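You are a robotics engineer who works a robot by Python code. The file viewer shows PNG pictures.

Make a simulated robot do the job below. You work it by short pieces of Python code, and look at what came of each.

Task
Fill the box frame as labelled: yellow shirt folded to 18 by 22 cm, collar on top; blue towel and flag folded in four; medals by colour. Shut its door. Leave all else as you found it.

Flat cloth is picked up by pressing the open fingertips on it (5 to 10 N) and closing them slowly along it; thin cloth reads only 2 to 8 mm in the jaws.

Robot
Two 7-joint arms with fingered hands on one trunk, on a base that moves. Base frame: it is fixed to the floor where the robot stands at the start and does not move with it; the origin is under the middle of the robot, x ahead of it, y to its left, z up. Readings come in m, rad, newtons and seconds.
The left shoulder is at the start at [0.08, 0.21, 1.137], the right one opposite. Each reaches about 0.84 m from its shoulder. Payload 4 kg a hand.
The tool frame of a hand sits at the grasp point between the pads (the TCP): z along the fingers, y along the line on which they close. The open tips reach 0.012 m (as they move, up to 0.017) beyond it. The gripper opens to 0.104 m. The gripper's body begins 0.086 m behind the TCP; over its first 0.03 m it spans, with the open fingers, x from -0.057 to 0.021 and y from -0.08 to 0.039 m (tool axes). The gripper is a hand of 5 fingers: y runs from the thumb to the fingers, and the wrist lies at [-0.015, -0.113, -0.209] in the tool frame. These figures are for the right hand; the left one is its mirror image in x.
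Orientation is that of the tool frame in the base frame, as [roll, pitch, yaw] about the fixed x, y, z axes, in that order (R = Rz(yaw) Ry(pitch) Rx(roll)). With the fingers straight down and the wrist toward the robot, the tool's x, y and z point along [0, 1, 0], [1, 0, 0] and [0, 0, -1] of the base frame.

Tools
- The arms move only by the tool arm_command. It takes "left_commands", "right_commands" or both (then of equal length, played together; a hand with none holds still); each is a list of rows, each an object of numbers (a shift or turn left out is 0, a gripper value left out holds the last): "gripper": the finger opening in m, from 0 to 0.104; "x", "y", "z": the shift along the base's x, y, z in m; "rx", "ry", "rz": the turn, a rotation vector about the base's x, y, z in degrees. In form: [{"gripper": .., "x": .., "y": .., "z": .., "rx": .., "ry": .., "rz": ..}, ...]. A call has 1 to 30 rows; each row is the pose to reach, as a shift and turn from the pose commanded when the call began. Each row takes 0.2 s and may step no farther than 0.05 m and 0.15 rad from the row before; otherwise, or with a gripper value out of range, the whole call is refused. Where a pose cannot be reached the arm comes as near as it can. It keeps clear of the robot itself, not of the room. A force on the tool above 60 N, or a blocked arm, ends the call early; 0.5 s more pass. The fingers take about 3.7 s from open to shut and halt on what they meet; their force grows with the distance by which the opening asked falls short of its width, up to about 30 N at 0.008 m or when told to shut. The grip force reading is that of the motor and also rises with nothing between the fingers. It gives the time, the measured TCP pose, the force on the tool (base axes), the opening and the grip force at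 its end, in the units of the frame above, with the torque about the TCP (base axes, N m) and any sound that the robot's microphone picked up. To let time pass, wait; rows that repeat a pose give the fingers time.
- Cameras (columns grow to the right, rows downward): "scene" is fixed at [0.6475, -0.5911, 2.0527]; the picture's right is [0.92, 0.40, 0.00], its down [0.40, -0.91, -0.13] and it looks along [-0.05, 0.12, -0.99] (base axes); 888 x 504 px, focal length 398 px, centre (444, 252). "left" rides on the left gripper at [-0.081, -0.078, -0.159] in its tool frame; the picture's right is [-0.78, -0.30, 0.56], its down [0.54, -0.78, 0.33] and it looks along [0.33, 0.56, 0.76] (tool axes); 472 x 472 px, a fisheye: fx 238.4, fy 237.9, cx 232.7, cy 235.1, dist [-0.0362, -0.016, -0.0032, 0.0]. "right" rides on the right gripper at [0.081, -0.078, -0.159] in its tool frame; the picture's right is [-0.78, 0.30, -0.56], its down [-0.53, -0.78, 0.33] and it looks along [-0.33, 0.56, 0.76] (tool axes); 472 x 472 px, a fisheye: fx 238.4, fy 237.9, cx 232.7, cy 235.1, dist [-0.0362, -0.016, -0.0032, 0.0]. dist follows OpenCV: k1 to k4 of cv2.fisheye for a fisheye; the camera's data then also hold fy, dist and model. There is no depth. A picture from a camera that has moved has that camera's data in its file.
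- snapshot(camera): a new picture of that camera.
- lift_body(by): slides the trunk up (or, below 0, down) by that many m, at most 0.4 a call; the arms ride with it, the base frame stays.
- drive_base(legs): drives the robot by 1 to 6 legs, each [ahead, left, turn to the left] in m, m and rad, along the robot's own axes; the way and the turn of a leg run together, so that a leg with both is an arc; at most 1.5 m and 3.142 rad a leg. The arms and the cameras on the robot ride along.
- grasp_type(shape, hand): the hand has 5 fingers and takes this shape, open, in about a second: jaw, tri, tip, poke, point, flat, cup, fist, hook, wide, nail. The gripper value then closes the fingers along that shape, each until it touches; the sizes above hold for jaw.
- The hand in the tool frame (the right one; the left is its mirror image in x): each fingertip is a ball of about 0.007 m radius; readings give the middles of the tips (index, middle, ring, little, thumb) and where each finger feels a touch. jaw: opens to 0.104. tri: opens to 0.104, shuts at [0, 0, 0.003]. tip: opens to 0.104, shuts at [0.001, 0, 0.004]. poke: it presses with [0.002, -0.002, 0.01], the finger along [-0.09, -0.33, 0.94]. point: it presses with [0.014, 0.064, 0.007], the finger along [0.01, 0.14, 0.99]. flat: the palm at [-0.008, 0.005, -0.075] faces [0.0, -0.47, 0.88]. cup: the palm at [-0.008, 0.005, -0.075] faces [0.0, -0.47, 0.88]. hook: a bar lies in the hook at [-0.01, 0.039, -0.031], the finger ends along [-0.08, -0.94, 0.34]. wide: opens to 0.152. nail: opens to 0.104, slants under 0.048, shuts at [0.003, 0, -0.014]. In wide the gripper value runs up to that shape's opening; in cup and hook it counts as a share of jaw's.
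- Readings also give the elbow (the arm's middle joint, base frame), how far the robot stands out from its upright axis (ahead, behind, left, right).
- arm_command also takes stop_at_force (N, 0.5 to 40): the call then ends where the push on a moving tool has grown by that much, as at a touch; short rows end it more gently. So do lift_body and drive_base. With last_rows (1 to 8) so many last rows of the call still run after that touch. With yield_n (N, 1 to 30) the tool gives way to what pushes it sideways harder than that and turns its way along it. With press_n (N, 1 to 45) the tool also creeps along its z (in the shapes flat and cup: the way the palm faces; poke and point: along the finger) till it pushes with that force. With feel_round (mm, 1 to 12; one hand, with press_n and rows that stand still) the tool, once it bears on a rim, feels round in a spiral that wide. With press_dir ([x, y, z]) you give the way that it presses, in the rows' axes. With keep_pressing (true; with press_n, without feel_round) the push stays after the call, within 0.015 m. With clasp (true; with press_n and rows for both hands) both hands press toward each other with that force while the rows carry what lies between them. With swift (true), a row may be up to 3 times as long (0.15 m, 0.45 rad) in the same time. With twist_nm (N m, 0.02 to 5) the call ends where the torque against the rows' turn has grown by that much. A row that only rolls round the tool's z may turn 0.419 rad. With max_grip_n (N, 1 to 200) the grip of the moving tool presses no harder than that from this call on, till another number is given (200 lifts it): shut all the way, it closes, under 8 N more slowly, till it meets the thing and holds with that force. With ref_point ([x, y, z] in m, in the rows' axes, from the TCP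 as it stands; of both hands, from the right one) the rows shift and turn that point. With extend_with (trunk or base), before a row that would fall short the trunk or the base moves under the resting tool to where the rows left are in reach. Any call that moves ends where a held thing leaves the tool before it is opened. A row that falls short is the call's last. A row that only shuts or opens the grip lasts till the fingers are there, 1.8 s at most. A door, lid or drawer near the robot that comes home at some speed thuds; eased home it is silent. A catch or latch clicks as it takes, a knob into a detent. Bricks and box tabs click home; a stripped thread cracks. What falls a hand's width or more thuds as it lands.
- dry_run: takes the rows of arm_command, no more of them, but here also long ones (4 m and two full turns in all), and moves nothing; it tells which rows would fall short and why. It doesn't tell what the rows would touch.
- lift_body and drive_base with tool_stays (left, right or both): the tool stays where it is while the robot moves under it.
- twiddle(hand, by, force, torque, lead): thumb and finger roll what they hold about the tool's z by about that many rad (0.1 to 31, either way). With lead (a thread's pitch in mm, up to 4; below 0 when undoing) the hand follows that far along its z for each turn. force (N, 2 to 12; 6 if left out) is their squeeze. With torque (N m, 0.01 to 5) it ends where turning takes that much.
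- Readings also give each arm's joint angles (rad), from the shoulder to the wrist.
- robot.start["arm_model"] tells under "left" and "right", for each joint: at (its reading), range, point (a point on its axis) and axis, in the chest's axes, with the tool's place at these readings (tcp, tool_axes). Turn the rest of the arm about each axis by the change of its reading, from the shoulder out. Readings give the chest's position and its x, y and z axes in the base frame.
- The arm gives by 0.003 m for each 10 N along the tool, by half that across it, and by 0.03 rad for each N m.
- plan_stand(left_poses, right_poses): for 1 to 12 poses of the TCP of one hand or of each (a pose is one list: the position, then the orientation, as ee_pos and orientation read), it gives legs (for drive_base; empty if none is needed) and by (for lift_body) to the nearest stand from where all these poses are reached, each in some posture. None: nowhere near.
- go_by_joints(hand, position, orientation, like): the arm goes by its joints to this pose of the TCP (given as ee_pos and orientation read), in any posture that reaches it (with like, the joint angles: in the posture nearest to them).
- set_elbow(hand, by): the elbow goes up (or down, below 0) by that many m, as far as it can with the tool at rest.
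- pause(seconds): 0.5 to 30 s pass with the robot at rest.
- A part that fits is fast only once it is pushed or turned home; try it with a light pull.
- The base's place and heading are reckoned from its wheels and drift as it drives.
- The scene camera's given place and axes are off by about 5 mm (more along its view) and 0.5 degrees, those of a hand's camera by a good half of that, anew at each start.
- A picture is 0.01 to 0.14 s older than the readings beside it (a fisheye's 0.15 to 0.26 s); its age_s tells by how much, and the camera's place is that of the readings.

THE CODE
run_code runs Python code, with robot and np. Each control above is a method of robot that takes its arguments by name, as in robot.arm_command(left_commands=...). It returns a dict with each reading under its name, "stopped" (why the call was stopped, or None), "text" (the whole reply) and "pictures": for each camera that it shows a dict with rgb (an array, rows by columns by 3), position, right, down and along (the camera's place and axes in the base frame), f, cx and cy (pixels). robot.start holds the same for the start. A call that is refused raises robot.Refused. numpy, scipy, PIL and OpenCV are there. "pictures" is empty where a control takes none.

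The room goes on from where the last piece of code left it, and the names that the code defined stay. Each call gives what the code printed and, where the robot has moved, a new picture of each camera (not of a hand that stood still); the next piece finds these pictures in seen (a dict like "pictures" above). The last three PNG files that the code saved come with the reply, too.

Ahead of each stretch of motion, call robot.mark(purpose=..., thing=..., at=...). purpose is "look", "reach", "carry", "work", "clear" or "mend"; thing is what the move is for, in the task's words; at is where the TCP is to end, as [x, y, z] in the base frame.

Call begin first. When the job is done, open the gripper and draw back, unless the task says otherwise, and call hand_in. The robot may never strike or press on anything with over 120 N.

Request:
begin()

```text
The code runs in /workdir/runs/start0.
clock: 0.0
left_ee_pos: [0.4682, -0.0372, 1.1742]
left_orientation: [-3.142, -0.002, 1.571]
left_contact_force: [0.0, 0.0, 0.0]
left_ft_torque: [0.0, 0.0, 0.0]
left_grip_width: 0.1035
left_gripper_force: 0.1
left_shape: jaw
left_fingertips: [[-0.0063, 0.0573, 0.0028], [0.0113, 0.059, 0.0042], [0.0279, 0.0604, 0.0001], [0.0434, 0.0574, -0.0192], [0.0001, -0.0597, 0.0026]]
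left_joint angles: [0.024, 1.904, -1.014, 1.396, 1.126, -2.012, 1.182]
left_elbow: [0.366, 0.234, 1.225]
right_ee_pos: [0.3707, -0.4629, 1.239]
right_orientation: [-3.14, -0.004, 1.571]
right_contact_force: [0.0, 0.0, 0.0]
right_ft_torque: [0.0, 0.0, 0.0]
right_grip_width: 0.1037
right_gripper_force: 0.0
right_shape: jaw
right_fingertips: [[0.006, 0.0581, 0.0033], [-0.0111, 0.0586, 0.0041], [-0.0281, 0.0588, 0.0], [-0.0427, 0.0573, -0.019], [0.0007, -0.0586, 0.0028]]
right_joint angles: [1.417, 1.789, -0.496, 1.333, 1.552, -2.012, 0.033]
right_elbow: [0.116, -0.505, 1.184]
trunk travel left (down, up): [-0.512, 0.328]
robot x, y, heading: [0.0022, 0.0011, -0.004]
stands out: [0.54, 0.27, 0.3, 0.56]
chest position: [0.0026, -0.0017, 1.1365]
chest axes: [[1.0, 0.0, -0.0023], [0.0, 1.0, 0.0015], [0.0023, -0.0015, 1.0]]
at 0 s; pictures: scene, right, left
```

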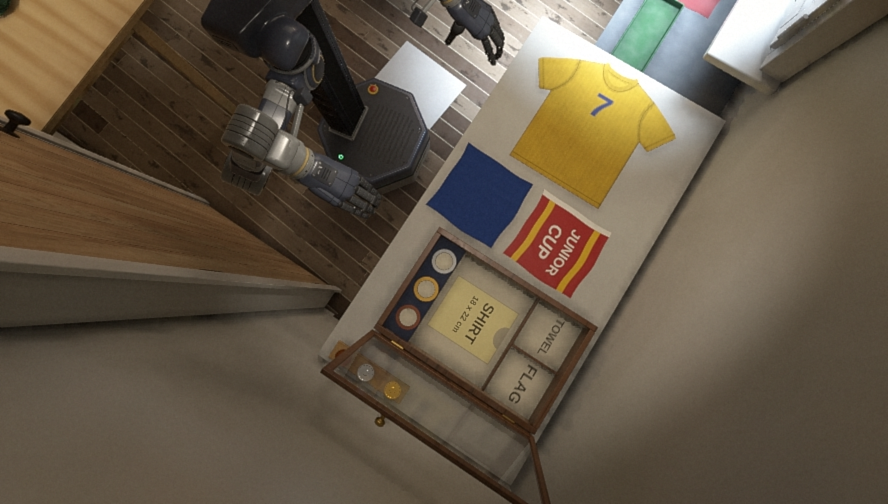

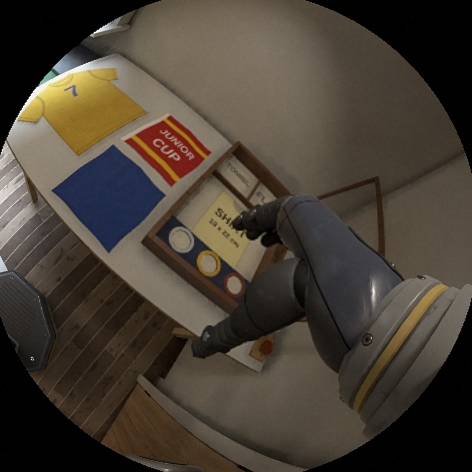

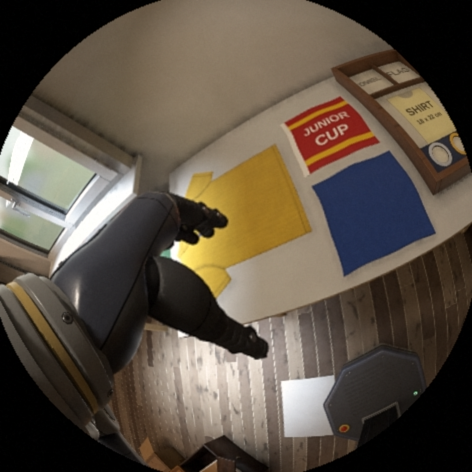

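```python
import numpy as np, cv2, pickle
from PIL import Image
S=robot.start
print(S.keys())
P=S['pictures']
for k,v in P.items():
    print(k,{a:(b if a!='rgb' else b.shape) for a,b in v.items()})
print(S['arm_model'])
im=Image.fromarray(P['scene']['rgb'])
im.crop((300,0,740,504)).resize((440*3,504*3),Image.LANCZOS).save('s0.png')
Image.fromarray(P['right']['rgb']).resize((472*3,472*3),Image.LANCZOS).save('r0.png')
Image.fromarray(P['left']['rgb']).resize((472*3,472*3),Image.LANCZOS).save('l0.png')
```

```text
dict_keys(['stopped', 'text', 'clock', 'left_ee_pos', 'left_orientation', 'left_contact_force', 'left_ft_torque', 'left_grip_width', 'left_gripper_force', 'left_shape', 'left_fingertips', 'left_joint angles', 'left_elbow', 'right_ee_pos', 'right_orientation', 'right_contact_force', 'right_ft_torque', 'right_grip_width', 'right_gripper_force', 'right_shape', 'right_fingertips', 'right_joint angles', 'right_elbow', 'trunk travel left (down, up)', 'robot x, y, heading', 'stands out', 'chest position', 'chest axes', 'pictures', 'arm_model'])
scene {'position': array([ 0.6475, -0.5911,  2.0527]), 'right': array([0.9167, 0.3997, 0.    ]), 'down': array([ 0.3964, -0.9091, -0.1284]), 'along': array([-0.0513,  0.1177, -0.9917]), 'f': 398.0, 'cx': 444.0, 'cy': 252.0, 'age_s': 0.119, 'rgb': (504, 888, 3)}
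right {'position': array([ 0.2924, -0.3831,  1.3983]), 'right': array([ 0.2973, -0.7771,  0.5547]), 'down': array([-0.7779, -0.534 , -0.3313]), 'along': array([ 0.5537, -0.3331, -0.7633]), 'f': 238.4, 'cx': 232.7, 'cy': 235.1, 'fy': 237.9, 'dist': array([-0.0362, -0.016 , -0.0032,  0.    ]), 'model': 'fisheye', 'age_s': 0.217, 'rgb': (472, 472, 3)}
left {'position': array([ 0.3895, -0.1181,  1.3344]), 'right': array([-0.2961, -0.7764, -0.5563]), 'down': array([-0.7772,  0.5344, -0.3321]), 'along': array([ 0.5552,  0.3341, -0.7618]), 'f': 238.4, 'cx': 232.7, 'cy': 235.1, 'fy': 237.9, 'dist': array([-0.0362, -0.016 , -0.0032,  0.    ]), 'model': 'fisheye', 'age_s': 0.246, 'rgb': (472, 472, 3)}
{'left': {'at': [0.02461, 1.90398, -1.01473, 1.39626, 1.12556, -2.01306, 1.18194], 'range': [[-1.8675, 1.8675], [-1.15192, 2.16421], [-2.56563, 2.56563], [0.03491, 2.56563], [-2.86234, 2.86234], [-2.00713, 2.00713], [-3.00197, 3.00197]], 'point': [[0.0772, 0.2118, 0.07], [0.0774, 0.2117, 0.0], [0.1624, 0.2139, 0.0296], [0.3637, 0.2359, 0.0887], [0.3458, 0.1523, 0.1367], [0.3486, -0.0182, 0.2488], [0.3909, -0.0183, 0.193]], 'axis': [[-0.0023, 0.0015, 1.0], [0.0246, -0.9997, 0.0016], [-0.944, -0.0237, -0.3292], [0.2925, -0.5221, -0.8011], [-0.0134, 0.8354, -0.5494], [-0.737, -0.3796, -0.5593], [-0.605, 0.0016, 0.7962]], 'slides': [False, False, False, False, False, False, False], 'tcp': [0.4629, -0.0336, 0.04], 'tool_axes': [[0.0005, 1.0, -0.0016], [1.0, -0.0005, 0.0041], [0.004, -0.0016, -1.0]]}, 'right': {'at': [1.41668, 1.78914, -0.49585, 1.33413, 1.55195, -2.01324, 0.03299], 'range': [[-1.8675, 1.8675], [-1.15192, 2.16421], [-2.56563, 2.56563], [0.03491, 2.56563], [-2.86234, 2.86234], [-2.00713, 2.00713], [-3.00197, 3.00197]], 'point': [[0.0772, -0.2082, 0.0706], [0.0774, -0.2083,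 0.0006], [0.0908, -0.295, 0.0203], [0.1134, -0.5028, 0.049], [0.1569, -0.48, 0.1338], [0.2511, -0.4741, 0.3147], [0.2934, -0.4741, 0.2589]], 'axis': [[0.0023, -0.0015, -1.0], [-0.9881, -0.1535, -0.002], [0.1493, -0.9643, 0.2185], [-0.886, -0.0324, 0.4626], [0.4618, 0.0293, 0.8865], [0.0255, -0.9995, 0.0197], [0.6036, -0.0003, -0.7973]], 'slides': [False, False, False, False, False, False, False], 'tcp': [0.365, -0.4591, 0.1057], 'tool_axes': [[0.0009, 1.0, 0.0002], [1.0, -0.0009, 0.0022], [0.0022, 0.0002, -1.0]]}}
at 0 s; pictures: s0.png, r0.png, l0.png
```

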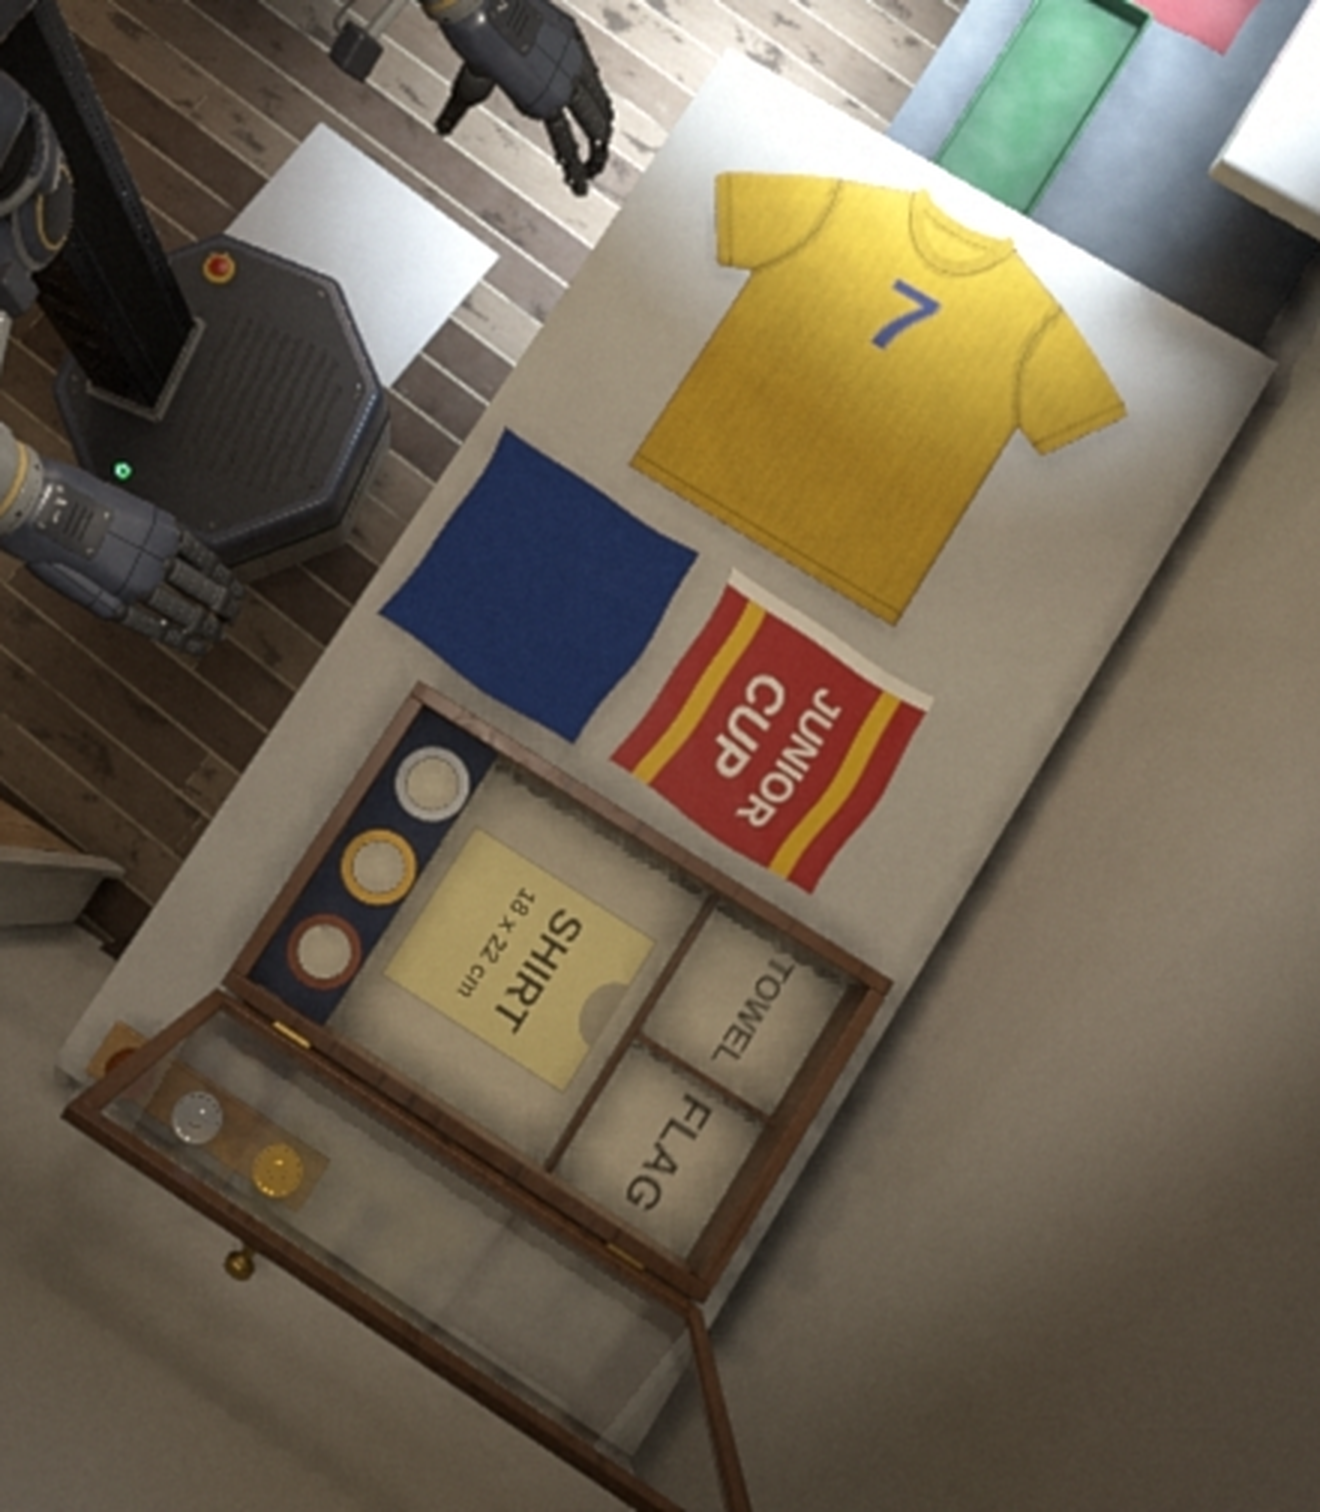

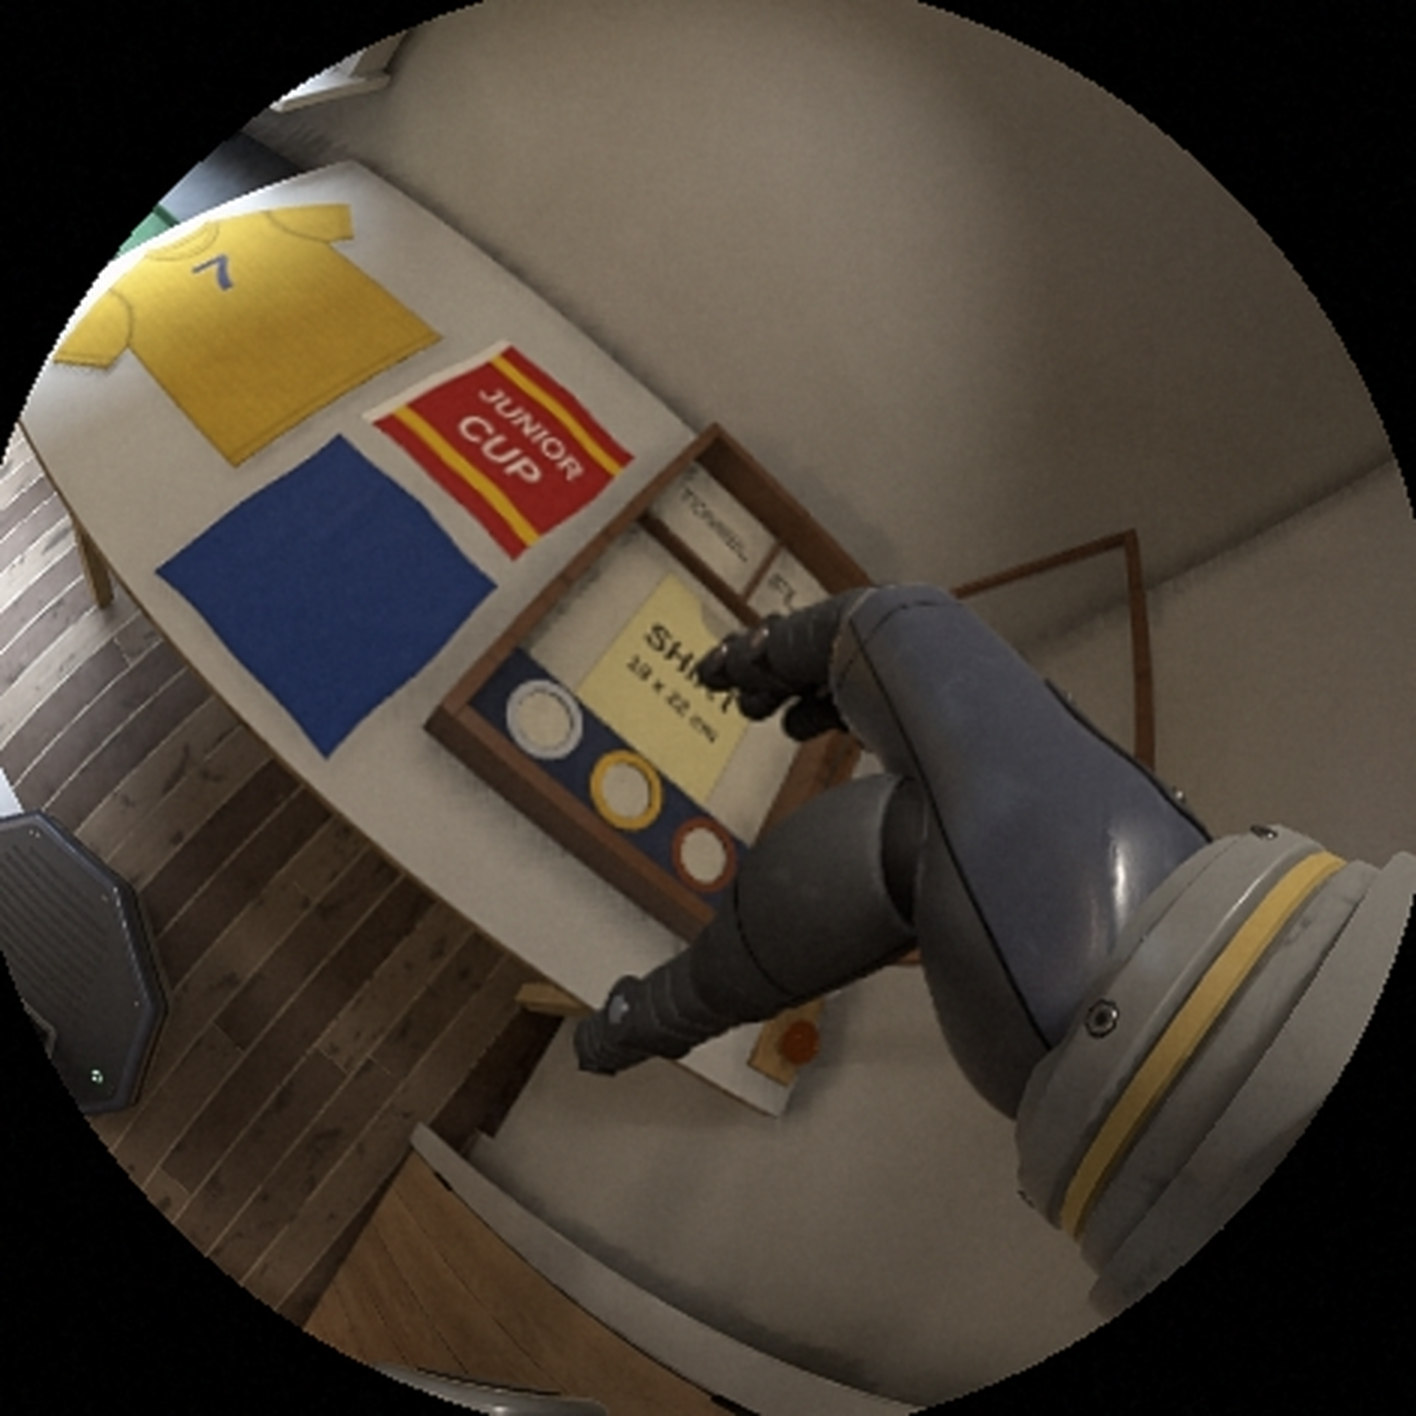

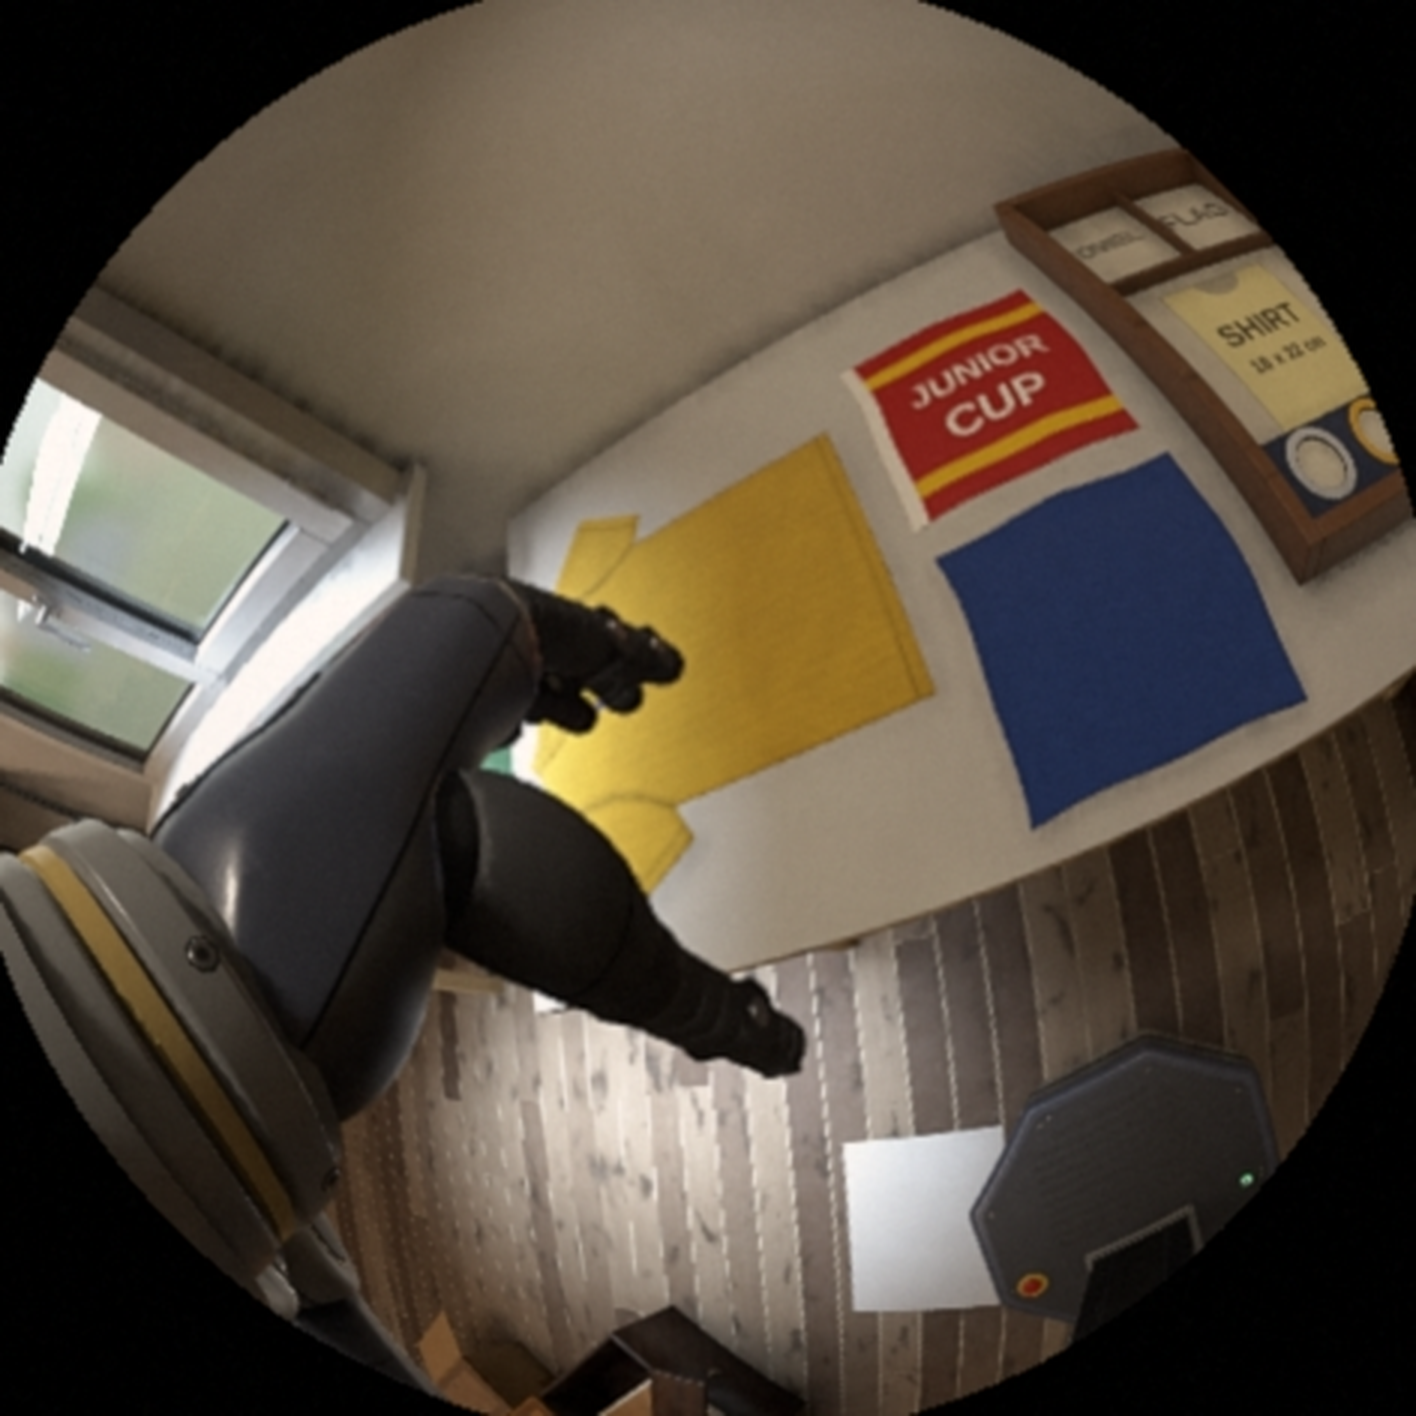

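```python
import numpy as np, cv2
from PIL import Image, ImageDraw
from scipy.spatial.transform import Rotation as Rot
np.set_printoptions(precision=4,suppress=True,linewidth=160)
def ray(c,u,v):
    if c.get('model')=='fisheye':
        x=(u-c['cx'])/c['f']; y=(v-c['cy'])/c['fy']
        td=np.hypot(x,y); k=c['dist']; t=td
        for _ in range(20):
            g=t*(1+k[0]*t**2+k[1]*t**4+k[2]*t**6+k[3]*t**8)-td
            dg=1+3*k[0]*t**2+5*k[1]*t**4+7*k[2]*t**6+9*k[3]*t**8
            t-=g/dg
        s=np.sin(t)/max(td,1e-9)
        d=np.array([x*s,y*s,np.cos(t)])
    else:
        d=np.array([(u-c['cx'])/c['f'],(v-c['cy'])/c['f'],1.0])
    d=d[0]*np.array(c['right'])+d[1]*np.array(c['down'])+d[2]*np.array(c['along'])
    return np.array(c['position']),d/np.linalg.norm(d)
def proj(c,p):
    p=np.asarray(p,float); q=p-np.array(c['position'])
    x=q@np.array(c['right']);y=q@np.array(c['down']);z=q@np.array(c['along'])
    if c.get('model')=='fisheye':
        r=np.hypot(x,y); t=np.arctan2(r,z);k=c['dist']
        td=t*(1+k[0]*t**2+k[1]*t**4+k[2]*t**6+k[3]*t**8)
        s=td/np.maximum(r,1e-9)
        return np.stack([c['cx']+c['f']*x*s,c['cy']+c['fy']*y*s],-1)
    return np.stack([c['cx']+c['f']*x/z,c['cy']+c['f']*y/z],-1)
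def onz(c,u,v,z):
    o,d=ray(c,u,v); return o+d*(z-o[2])/d[2]
def tri(obs):
    A=np.zeros((3,3));b=np.zeros(3)
    rs=[ray(c,u,v) for c,u,v in obs]
    for o,d in rs:
        M=np.eye(3)-np.outer(d,d);A+=M;b+=M@o
    p=np.linalg.solve(A,b)
    return p,[round(float(np.linalg.norm(np.cross(p-o,d))),4) for o,d in rs]
P0=robot.start['pictures']
sc,rc,lc=P0['scene'],P0['right'],P0['left']
def s3(u,v): return (sc,300+(u+.5)/3-.5,(v+.5)/3-.5)
def r3(u,v): return (rc,(u+.5)/3-.5,(v+.5)/3-.5)
def l3(u,v): return (lc,(u+.5)/3-.5,(v+.5)/3-.5)
pts={
'towel NL':[s3(506,428),r3(156,571),l3(1033,829)],
'towel NR':[s3(379,612),r3(328,758),l3(1307,699)],
'towel FR':[s3(574,743),r3(497,587),l3(1169,452)],
'towel FL':[s3(699,553),r3(340,434),l3(937,559)],
'flag NR':[s3(610,759),r3(515,560),l3(1139,427)],
'flag FR':[s3(812,893),r3(634,458),l3(1022,290)],
'flag FL':[s3(934,697),r3(503,340),l3(841,373)],
'flag NL':[s3(733,568),r3(362,415),l3(918,531)],
'shirt hemN':[s3(629,464),r3(235,467),l3(935,693)],
'shirt hemF':[s3(895,626),r3(441,338),l3(826,433)],
'sleeveF low':[s3(1042,455),r3(353,238),l3(638,515)],
'sleeveF up':[s3(1127,412),r3(349,204),l3(582,521)],
'sleeveN low':[s3(718,264),r3(108,369),l3(694,835)],
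'box NL top':[s3(417,683),r3(440,706),l3(1313,541)],
'box FL top':[s3(892,985),r3(716,423),l3(996,205)],
'silver ring':[s3(432,783),r3(544,719),l3(1320,463)],
'gold ring':[s3(379,867),r3(626,790)],
'bronze ring':[s3(324,951),r3(703,854)],
'table FL':[s3(1277,364),r3(354,159),l3(508,517)],
'table NR':[s3(55,1065),r3(779,1117)],
'bronze medal':[s3(122,1062),r3(799,1041)],
'label NL':[s3(478,829),r3(577,689)],
'label FL':[s3(655,941),r3(668,574),l3(1165,298)],
}
for k,o in pts.items(): print(k,*tri(o))
```

```text
towel NL [ 0.509  -0.0961  0.8131] [0.0134, 0.0086, 0.0055]
towel NR [ 0.4633 -0.3368  0.8229] [0.0122, 0.0097, 0.003]
towel FR [ 0.7046 -0.3844  0.8183] [0.0144, 0.0107, 0.006]
towel FL [ 0.7517 -0.1448  0.8159] [0.015, 0.0104, 0.0068]
flag NR [ 0.7465 -0.3841  0.8147] [0.0137, 0.0103, 0.0056]
flag FR [ 0.9897 -0.4311  0.8126] [0.0158, 0.0116, 0.0078]
flag FL [ 1.0348 -0.1928  0.8144] [0.0175, 0.0145, 0.0089]
flag NL [ 0.7907 -0.1457  0.8144] [0.0157, 0.0103, 0.0074]
shirt hemN [ 0.6473 -0.0808  0.8111] [0.0143, 0.0097, 0.006]
shirt hemF [ 0.9726 -0.1338  0.8096] [0.0153, 0.0112, 0.0084]
sleeveF low [1.0539 0.1034 0.8117] [0.0165, 0.0122, 0.0086]
sleeveF up [1.122  0.1815 0.8123] [0.0199, 0.0132, 0.0094]
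sleeveN low [0.6549 0.1741 0.803 ] [0.0156, 0.0092, 0.0092]
box NL top [ 0.5353 -0.3984  0.8808] [0.0109, 0.0092, 0.0045]
box FL top [ 1.0756 -0.4898  0.8743] [0.0144, 0.0113, 0.0086]
silver ring [ 0.5882 -0.4821  0.8572] [0.0109, 0.0091, 0.0035]
gold ring [ 0.5748 -0.5793  0.8448] [0.0088, 0.0088]
bronze ring [ 0.5581 -0.6763  0.8456] [0.0079, 0.0079]
table FL [1.2546 0.2997 0.8118] [0.0191, 0.0154, 0.0097]
table NR [ 0.3482 -0.8919  0.8031] [0.0082, 0.0082]
bronze medal [ 0.4227 -0.8498  0.851 ] [0.0038, 0.0038]
label NL [ 0.6526 -0.5025  0.8173] [0.0086, 0.0086]
label FL [ 0.8553 -0.5397  0.8207] [0.0165, 0.0123, 0.0099]
at 0 s; pictures: none, as the robot has not moved
```

```python
from scipy.optimize import least_squares
def Rof(o): return Rot.from_euler('xyz',o).as_matrix()
def adj(c,p):
    c2=dict(c); R=np.stack([c['right'],c['down'],c['along']],1)
    U,_,Vt=np.linalg.svd(R);R=U@Vt
    R2=R@Rot.from_rotvec(p[3:6]).as_matrix()
    c2['position']=np.array(c['position'])+R@p[:3]
    c2['right'],c2['down'],c2['along']=R2.T
    return c2
S=robot.start
def tips(S,h): return np.array(S[h+'_ee_pos'])+np.array(S[h+'_fingertips'])@Rof(S[h+'_orientation']).T
def crop(c,box,s,marks=None,name='c.png',gain=1.0,gamma=1.0):
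    a=c['rgb'].astype(float)/255
    a=np.clip((a*gain)**gamma,0,1)
    im=Image.fromarray((a*255).astype(np.uint8)).crop(box)
    im=im.resize((im.width*s,im.height*s),Image.BICUBIC)
    d=ImageDraw.Draw(im)
    if marks is not None:
        for u,v in marks:
            x=(u+.5-box[0])*s;y=(v+.5-box[1])*s
            d.line([x-5,y,x+5,y],fill=(255,0,0));d.line([x,y-5,x,y+5],fill=(255,0,0))
    if name: im.save(name)
    return im
print(tips(S,'left'),proj(sc,tips(S,'left')))
print(tips(S,'right'),proj(sc,tips(S,'right')))
a=crop(sc,(410,0,520,80),8,proj(sc,tips(S,'left')),'a.png',gamma=0.6)
b=crop(sc,(300,150,410,230),8,proj(sc,tips(S,'right')),'b.png',gamma=0.5)
c1=crop(rc,(170,180,310,380),5,proj(rc,tips(S,'right')),None,gamma=0.5)
c2=crop(lc,(160,180,300,380),5,proj(lc,tips(S,'left')),None,gamma=0.5)
Image.fromarray(np.hstack([np.array(c1),np.array(c2)])).save('c.png')
```

```text
[[ 0.5255 -0.0435  1.1714]
 [ 0.5272 -0.0259  1.17  ]
 [ 0.5286 -0.0093  1.1742]
 [ 0.5256  0.0062  1.1935]
 [ 0.4085 -0.0371  1.1716]] [[489.0994  69.5583]
 [492.5476  63.8382]
 [495.9902  57.0589]
 [498.4185  45.8498]
 [444.9793  48.9836]]
[[ 0.4288 -0.4569  1.2356]
 [ 0.4293 -0.474   1.2348]
 [ 0.4295 -0.491   1.2388]
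 [ 0.428  -0.5057  1.2577]
 [ 0.3121 -0.4622  1.2363]] [[374.2026 202.6565]
 [371.0708 210.1332]
 [367.374  217.0386]
 [361.8953 221.233 ]
 [323.0199 183.3147]]
at 0 s; pictures: a.png, b.png, c.png
```

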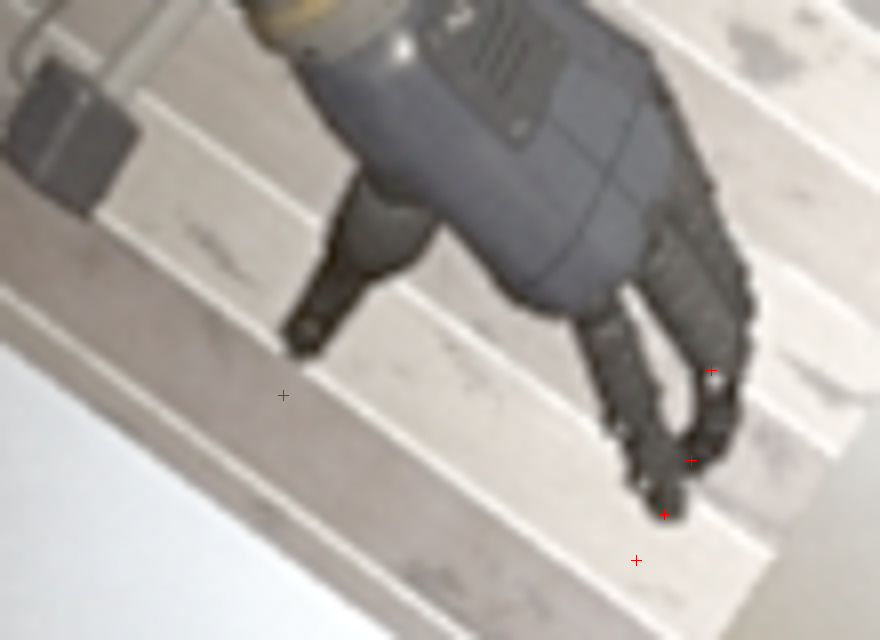

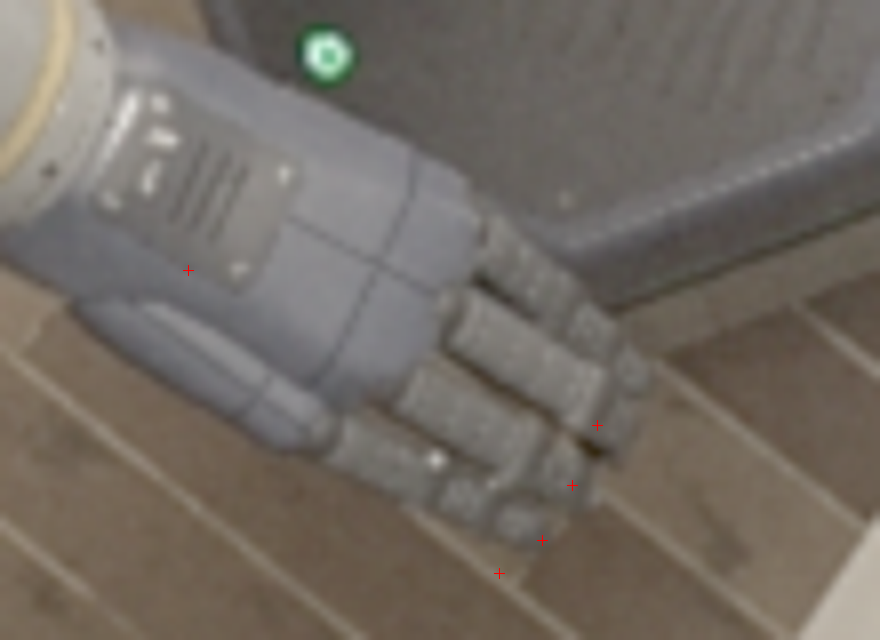

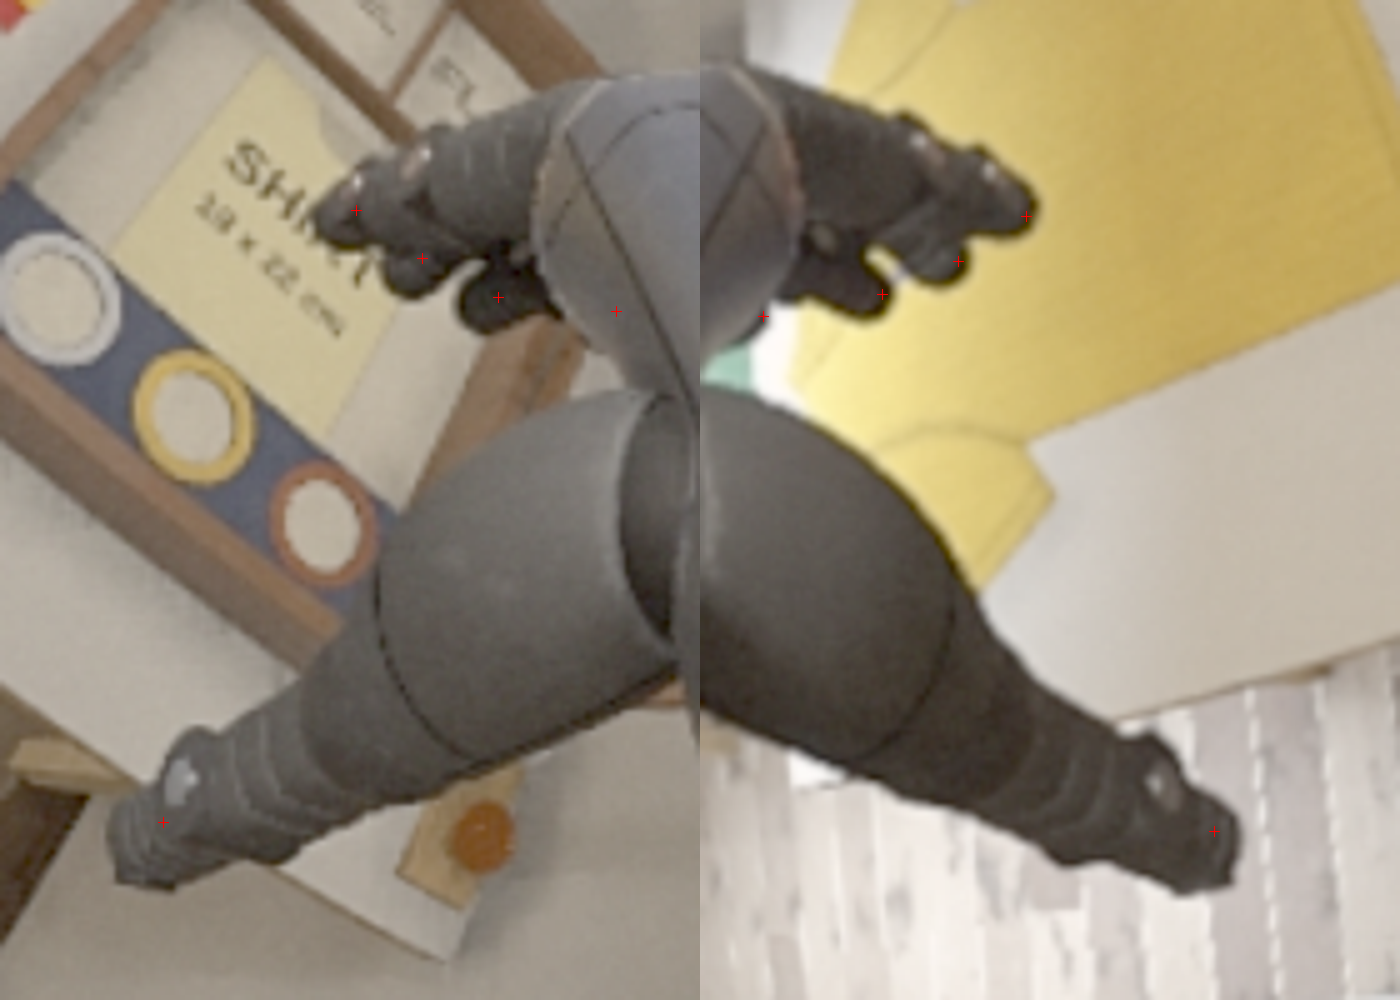

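```python
cams={'s':sc,'r':rc,'l':lc}
def key(c): return 's' if c is sc else ('r' if c is rc else 'l')
TL,TR=tips(S,'left'),tips(S,'right')
known=[('s',TL[4],(447.5,42.0),1),('s',TL[0],(492.6,62.0),1),('s',TL[1],(497,56.4),1.5),
       ('s',TR[3],(300+520/8-.5,150+522/8-.5),1.5),('s',TR[1],(300+605/8-.5,150+428/8-.5),1.5)]
for i,(x,y) in zip([0,1,2,4],[(343,222),(410,272),(487,305),(148,845)]): known.append(('r',TR[i],(170+x/5-.5,180+y/5-.5),1.5))
for i,(x,y) in zip([0,1,2,4],[(308,212),(241,258),(163,293),(500,850)]): known.append(('l',TL[i],(160+x/5-.5,180+y/5-.5),1.5))
names=[k for k in pts if k not in('bronze medal',)]
flat=[k for k in names if k.split()[0] in('towel','flag','shirt','sleeveF','sleeveN','table')]
def res(x):
    cs={k:adj(cams[k],x[6*i:6*i+6]) for i,k in enumerate('srl')}
    r=list(x[0:6]/np.array([.005,.005,.01,.009,.009,.009]))+list(x[6:12]/np.array([.003]*3+[.005]*3))+list(x[12:18]/np.array([.003]*3+[.005]*3))
    for j,n in enumerate(names):
        p=x[19+3*j:22+3*j]
        for c,u,v in pts[n]: r+=list((proj(cs[key(c)],p)-[u,v])/0.6)
        if n in flat: r.append((p[2]-x[18]-(0 if n.startswith('table') else 0.003))/0.002)
    for k,p,uv,s in known: r+=list((proj(cs[k],p)-uv)/s)
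    return np.array(r)
x0=np.r_[np.zeros(18),0.81,np.concatenate([tri(pts[n])[0] for n in names])]
sol=least_squares(res,x0,loss='soft_l1')
x=sol.x
print(x[:18].reshape(3,6),x[18],np.sqrt(np.mean(sol.fun**2)))
cov=np.linalg.inv(sol.jac.T@sol.jac);print(np.sqrt(np.diag(cov))[:22])
CAL={'scene':x[0:6].copy(),'right':x[6:12].copy(),'left':x[12:18].copy()}
for j,n in enumerate(names): print(n,x[19+3*j:22+3*j])
ZT=x[18]
def ortho(c,z,xr,yr,res=0.001,name=None,grid=0.05,gamma=0.8):
    # picture: up = +x, left = +y
    xs=np.arange(xr[1],xr[0],-res);ys=np.arange(yr[1],yr[0],-res)
    X,Y=np.meshgrid(xs,ys,indexing='ij')
    uv=proj(c,np.stack([X,Y,np.full_like(X,z)],-1)).astype(np.float32)
    a=cv2.remap(c['rgb'],uv[...,0],uv[...,1],cv2.INTER_CUBIC)
    raw=a.copy()
    a=(255*(a/255.)**gamma).astype(np.uint8)
    im=Image.fromarray(a);d=ImageDraw.Draw(im,'RGBA')
    if grid:
        for gx in np.arange(np.ceil(xr[0]/grid)*grid,xr[1],grid):
            r=(xr[1]-gx)/res;d.line([0,r,im.width,r],fill=(0,255,255,60));d.text((2,r),'%.2f'%gx,fill=(255,0,255))
        for gy in np.arange(np.ceil(yr[0]/grid)*grid,yr[1],grid):
            r=(yr[1]-gy)/res;d.line([r,0,r,im.height],fill=(0,255,255,60));d.text((r,2),'%.2f'%gy,fill=(255,0,255))
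    if name: im.save(name)
    return im,raw
SC=adj(sc,CAL['scene'])
ortho(SC,ZT,(0.2,1.4),(-1.15,0.55),0.001,'o.png',0.1);
```

```text
[[-0.0032  0.0033  0.0075 -0.0092 -0.0065  0.0072]
 [ 0.0019 -0.0016 -0.0004  0.0036  0.0026 -0.002 ]
 [ 0.0025 -0.0011  0.0062 -0.0078  0.0016 -0.    ]] 0.8032567130310273 0.5068665061527357
[0.0044 0.0047 0.0052 0.0046 0.0044 0.0033 0.001  0.0011 0.0019 0.0034 0.0035 0.0028 0.001  0.0012 0.0019 0.0045 0.0034 0.0029 0.0051 0.0021 0.0021 0.0053]
towel NL [ 0.5096 -0.1012  0.806 ]
towel NR [ 0.4651 -0.3434  0.8067]
towel FR [ 0.7082 -0.391   0.8067]
towel FL [ 0.7535 -0.1498  0.807 ]
flag NR [ 0.7493 -0.3904  0.8057]
flag FR [ 0.9922 -0.4374  0.8054]
flag FL [ 1.0365 -0.1978  0.8065]
flag NL [ 0.792  -0.1509  0.8065]
shirt hemN [ 0.6474 -0.0865  0.8059]
shirt hemF [ 0.9716 -0.1399  0.8052]
sleeveF low [1.0513 0.0961 0.8065]
sleeveF up [1.1192 0.1747 0.8066]
sleeveN low [0.6516 0.1616 0.8062]
box NL top [ 0.5381 -0.4054  0.8692]
box FL top [ 1.0791 -0.4964  0.8658]
silver ring [ 0.5913 -0.4901  0.846 ]
gold ring [ 0.5749 -0.5885  0.8459]
bronze ring [ 0.5584 -0.6857  0.8463]
table FL [1.2514 0.2924 0.8042]
table NR [ 0.3479 -0.9026  0.8028]
label NL [ 0.6517 -0.5118  0.8207]
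label FL [ 0.8605 -0.5474  0.8096]
at 0 s; pictures: o.png
```

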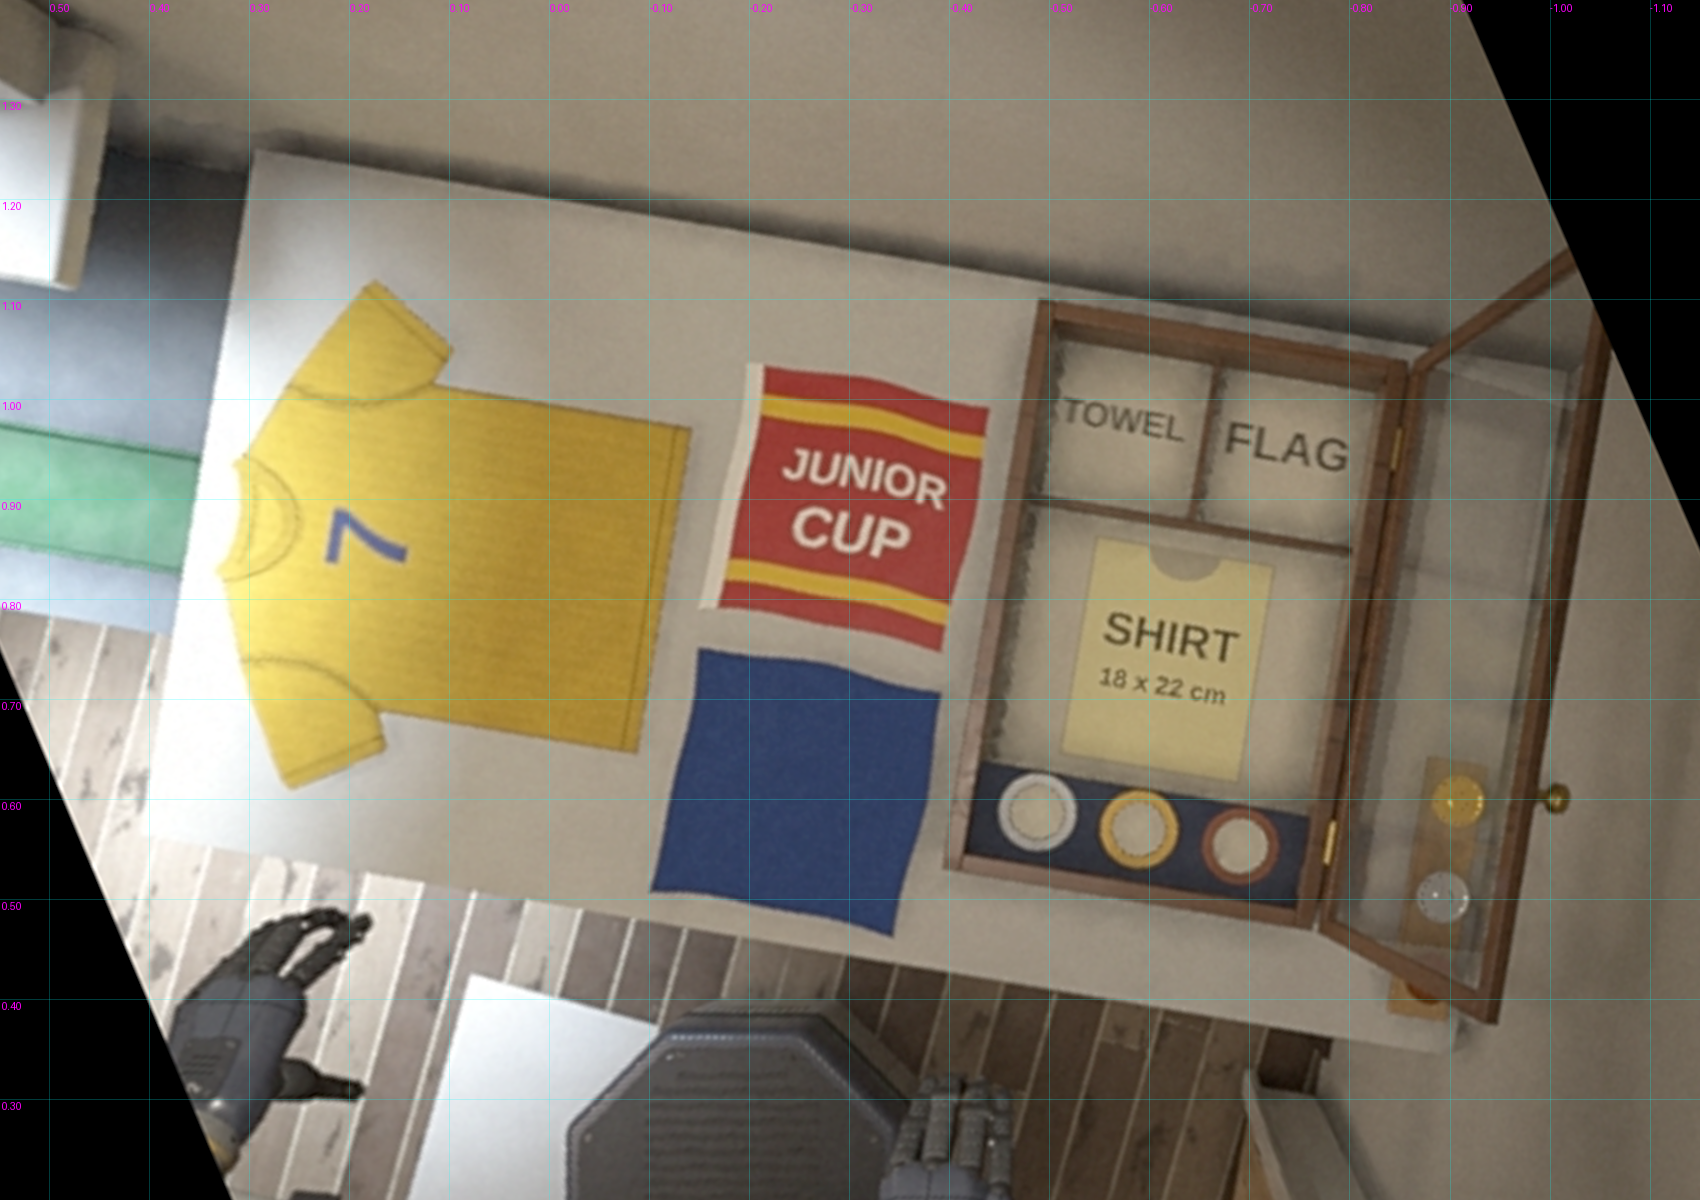

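```python
RC=adj(rc,CAL['right']);LC=adj(lc,CAL['left'])
a=onz(SC,*s3(417,683)[1:],0.867);b=onz(SC,*s3(892,985)[1:],0.867);c=onz(SC,*s3(226,981)[1:],0.867);d=onz(SC,*s3(705,1297)[1:],0.867)
print(a,b,c,d,np.degrees(np.arctan2(*(b-a)[1::-1])),np.degrees(np.arctan2(*(a-c)[1::-1])),np.degrees(np.arctan2(*(d-c)[1::-1])))
TH=np.radians(-9.5)
RT=Rot.from_euler('z',TH).as_matrix()
def T2B(p): return np.asarray(p,float)@RT.T
def B2T(p): return np.asarray(p,float)@RT
print('box',B2T(np.array([a,b,c,d])))
im=crop(sc,(0,0,888,504),2,None,'a.png',gamma=0.65)
crop(sc,(300,310,470,450),8,None,'b.png',gamma=0.7)
crop(rc,(120,160,420,440),4,None,'c.png',gamma=0.6);
```

```text
[ 0.5378 -0.4057  0.867 ] [ 1.0783 -0.4976  0.867 ] [ 0.4832 -0.7488  0.867 ] [ 1.0188 -0.8377  0.867 ] -9.657010930043679 80.95799369827492 -9.419235679508684
box [[ 0.5974 -0.3113  0.867 ]
 [ 1.1457 -0.3128  0.867 ]
 [ 0.6001 -0.6588  0.867 ]
 [ 1.1431 -0.6581  0.867 ]]
at 0 s; pictures: a.png, b.png, c.png
```

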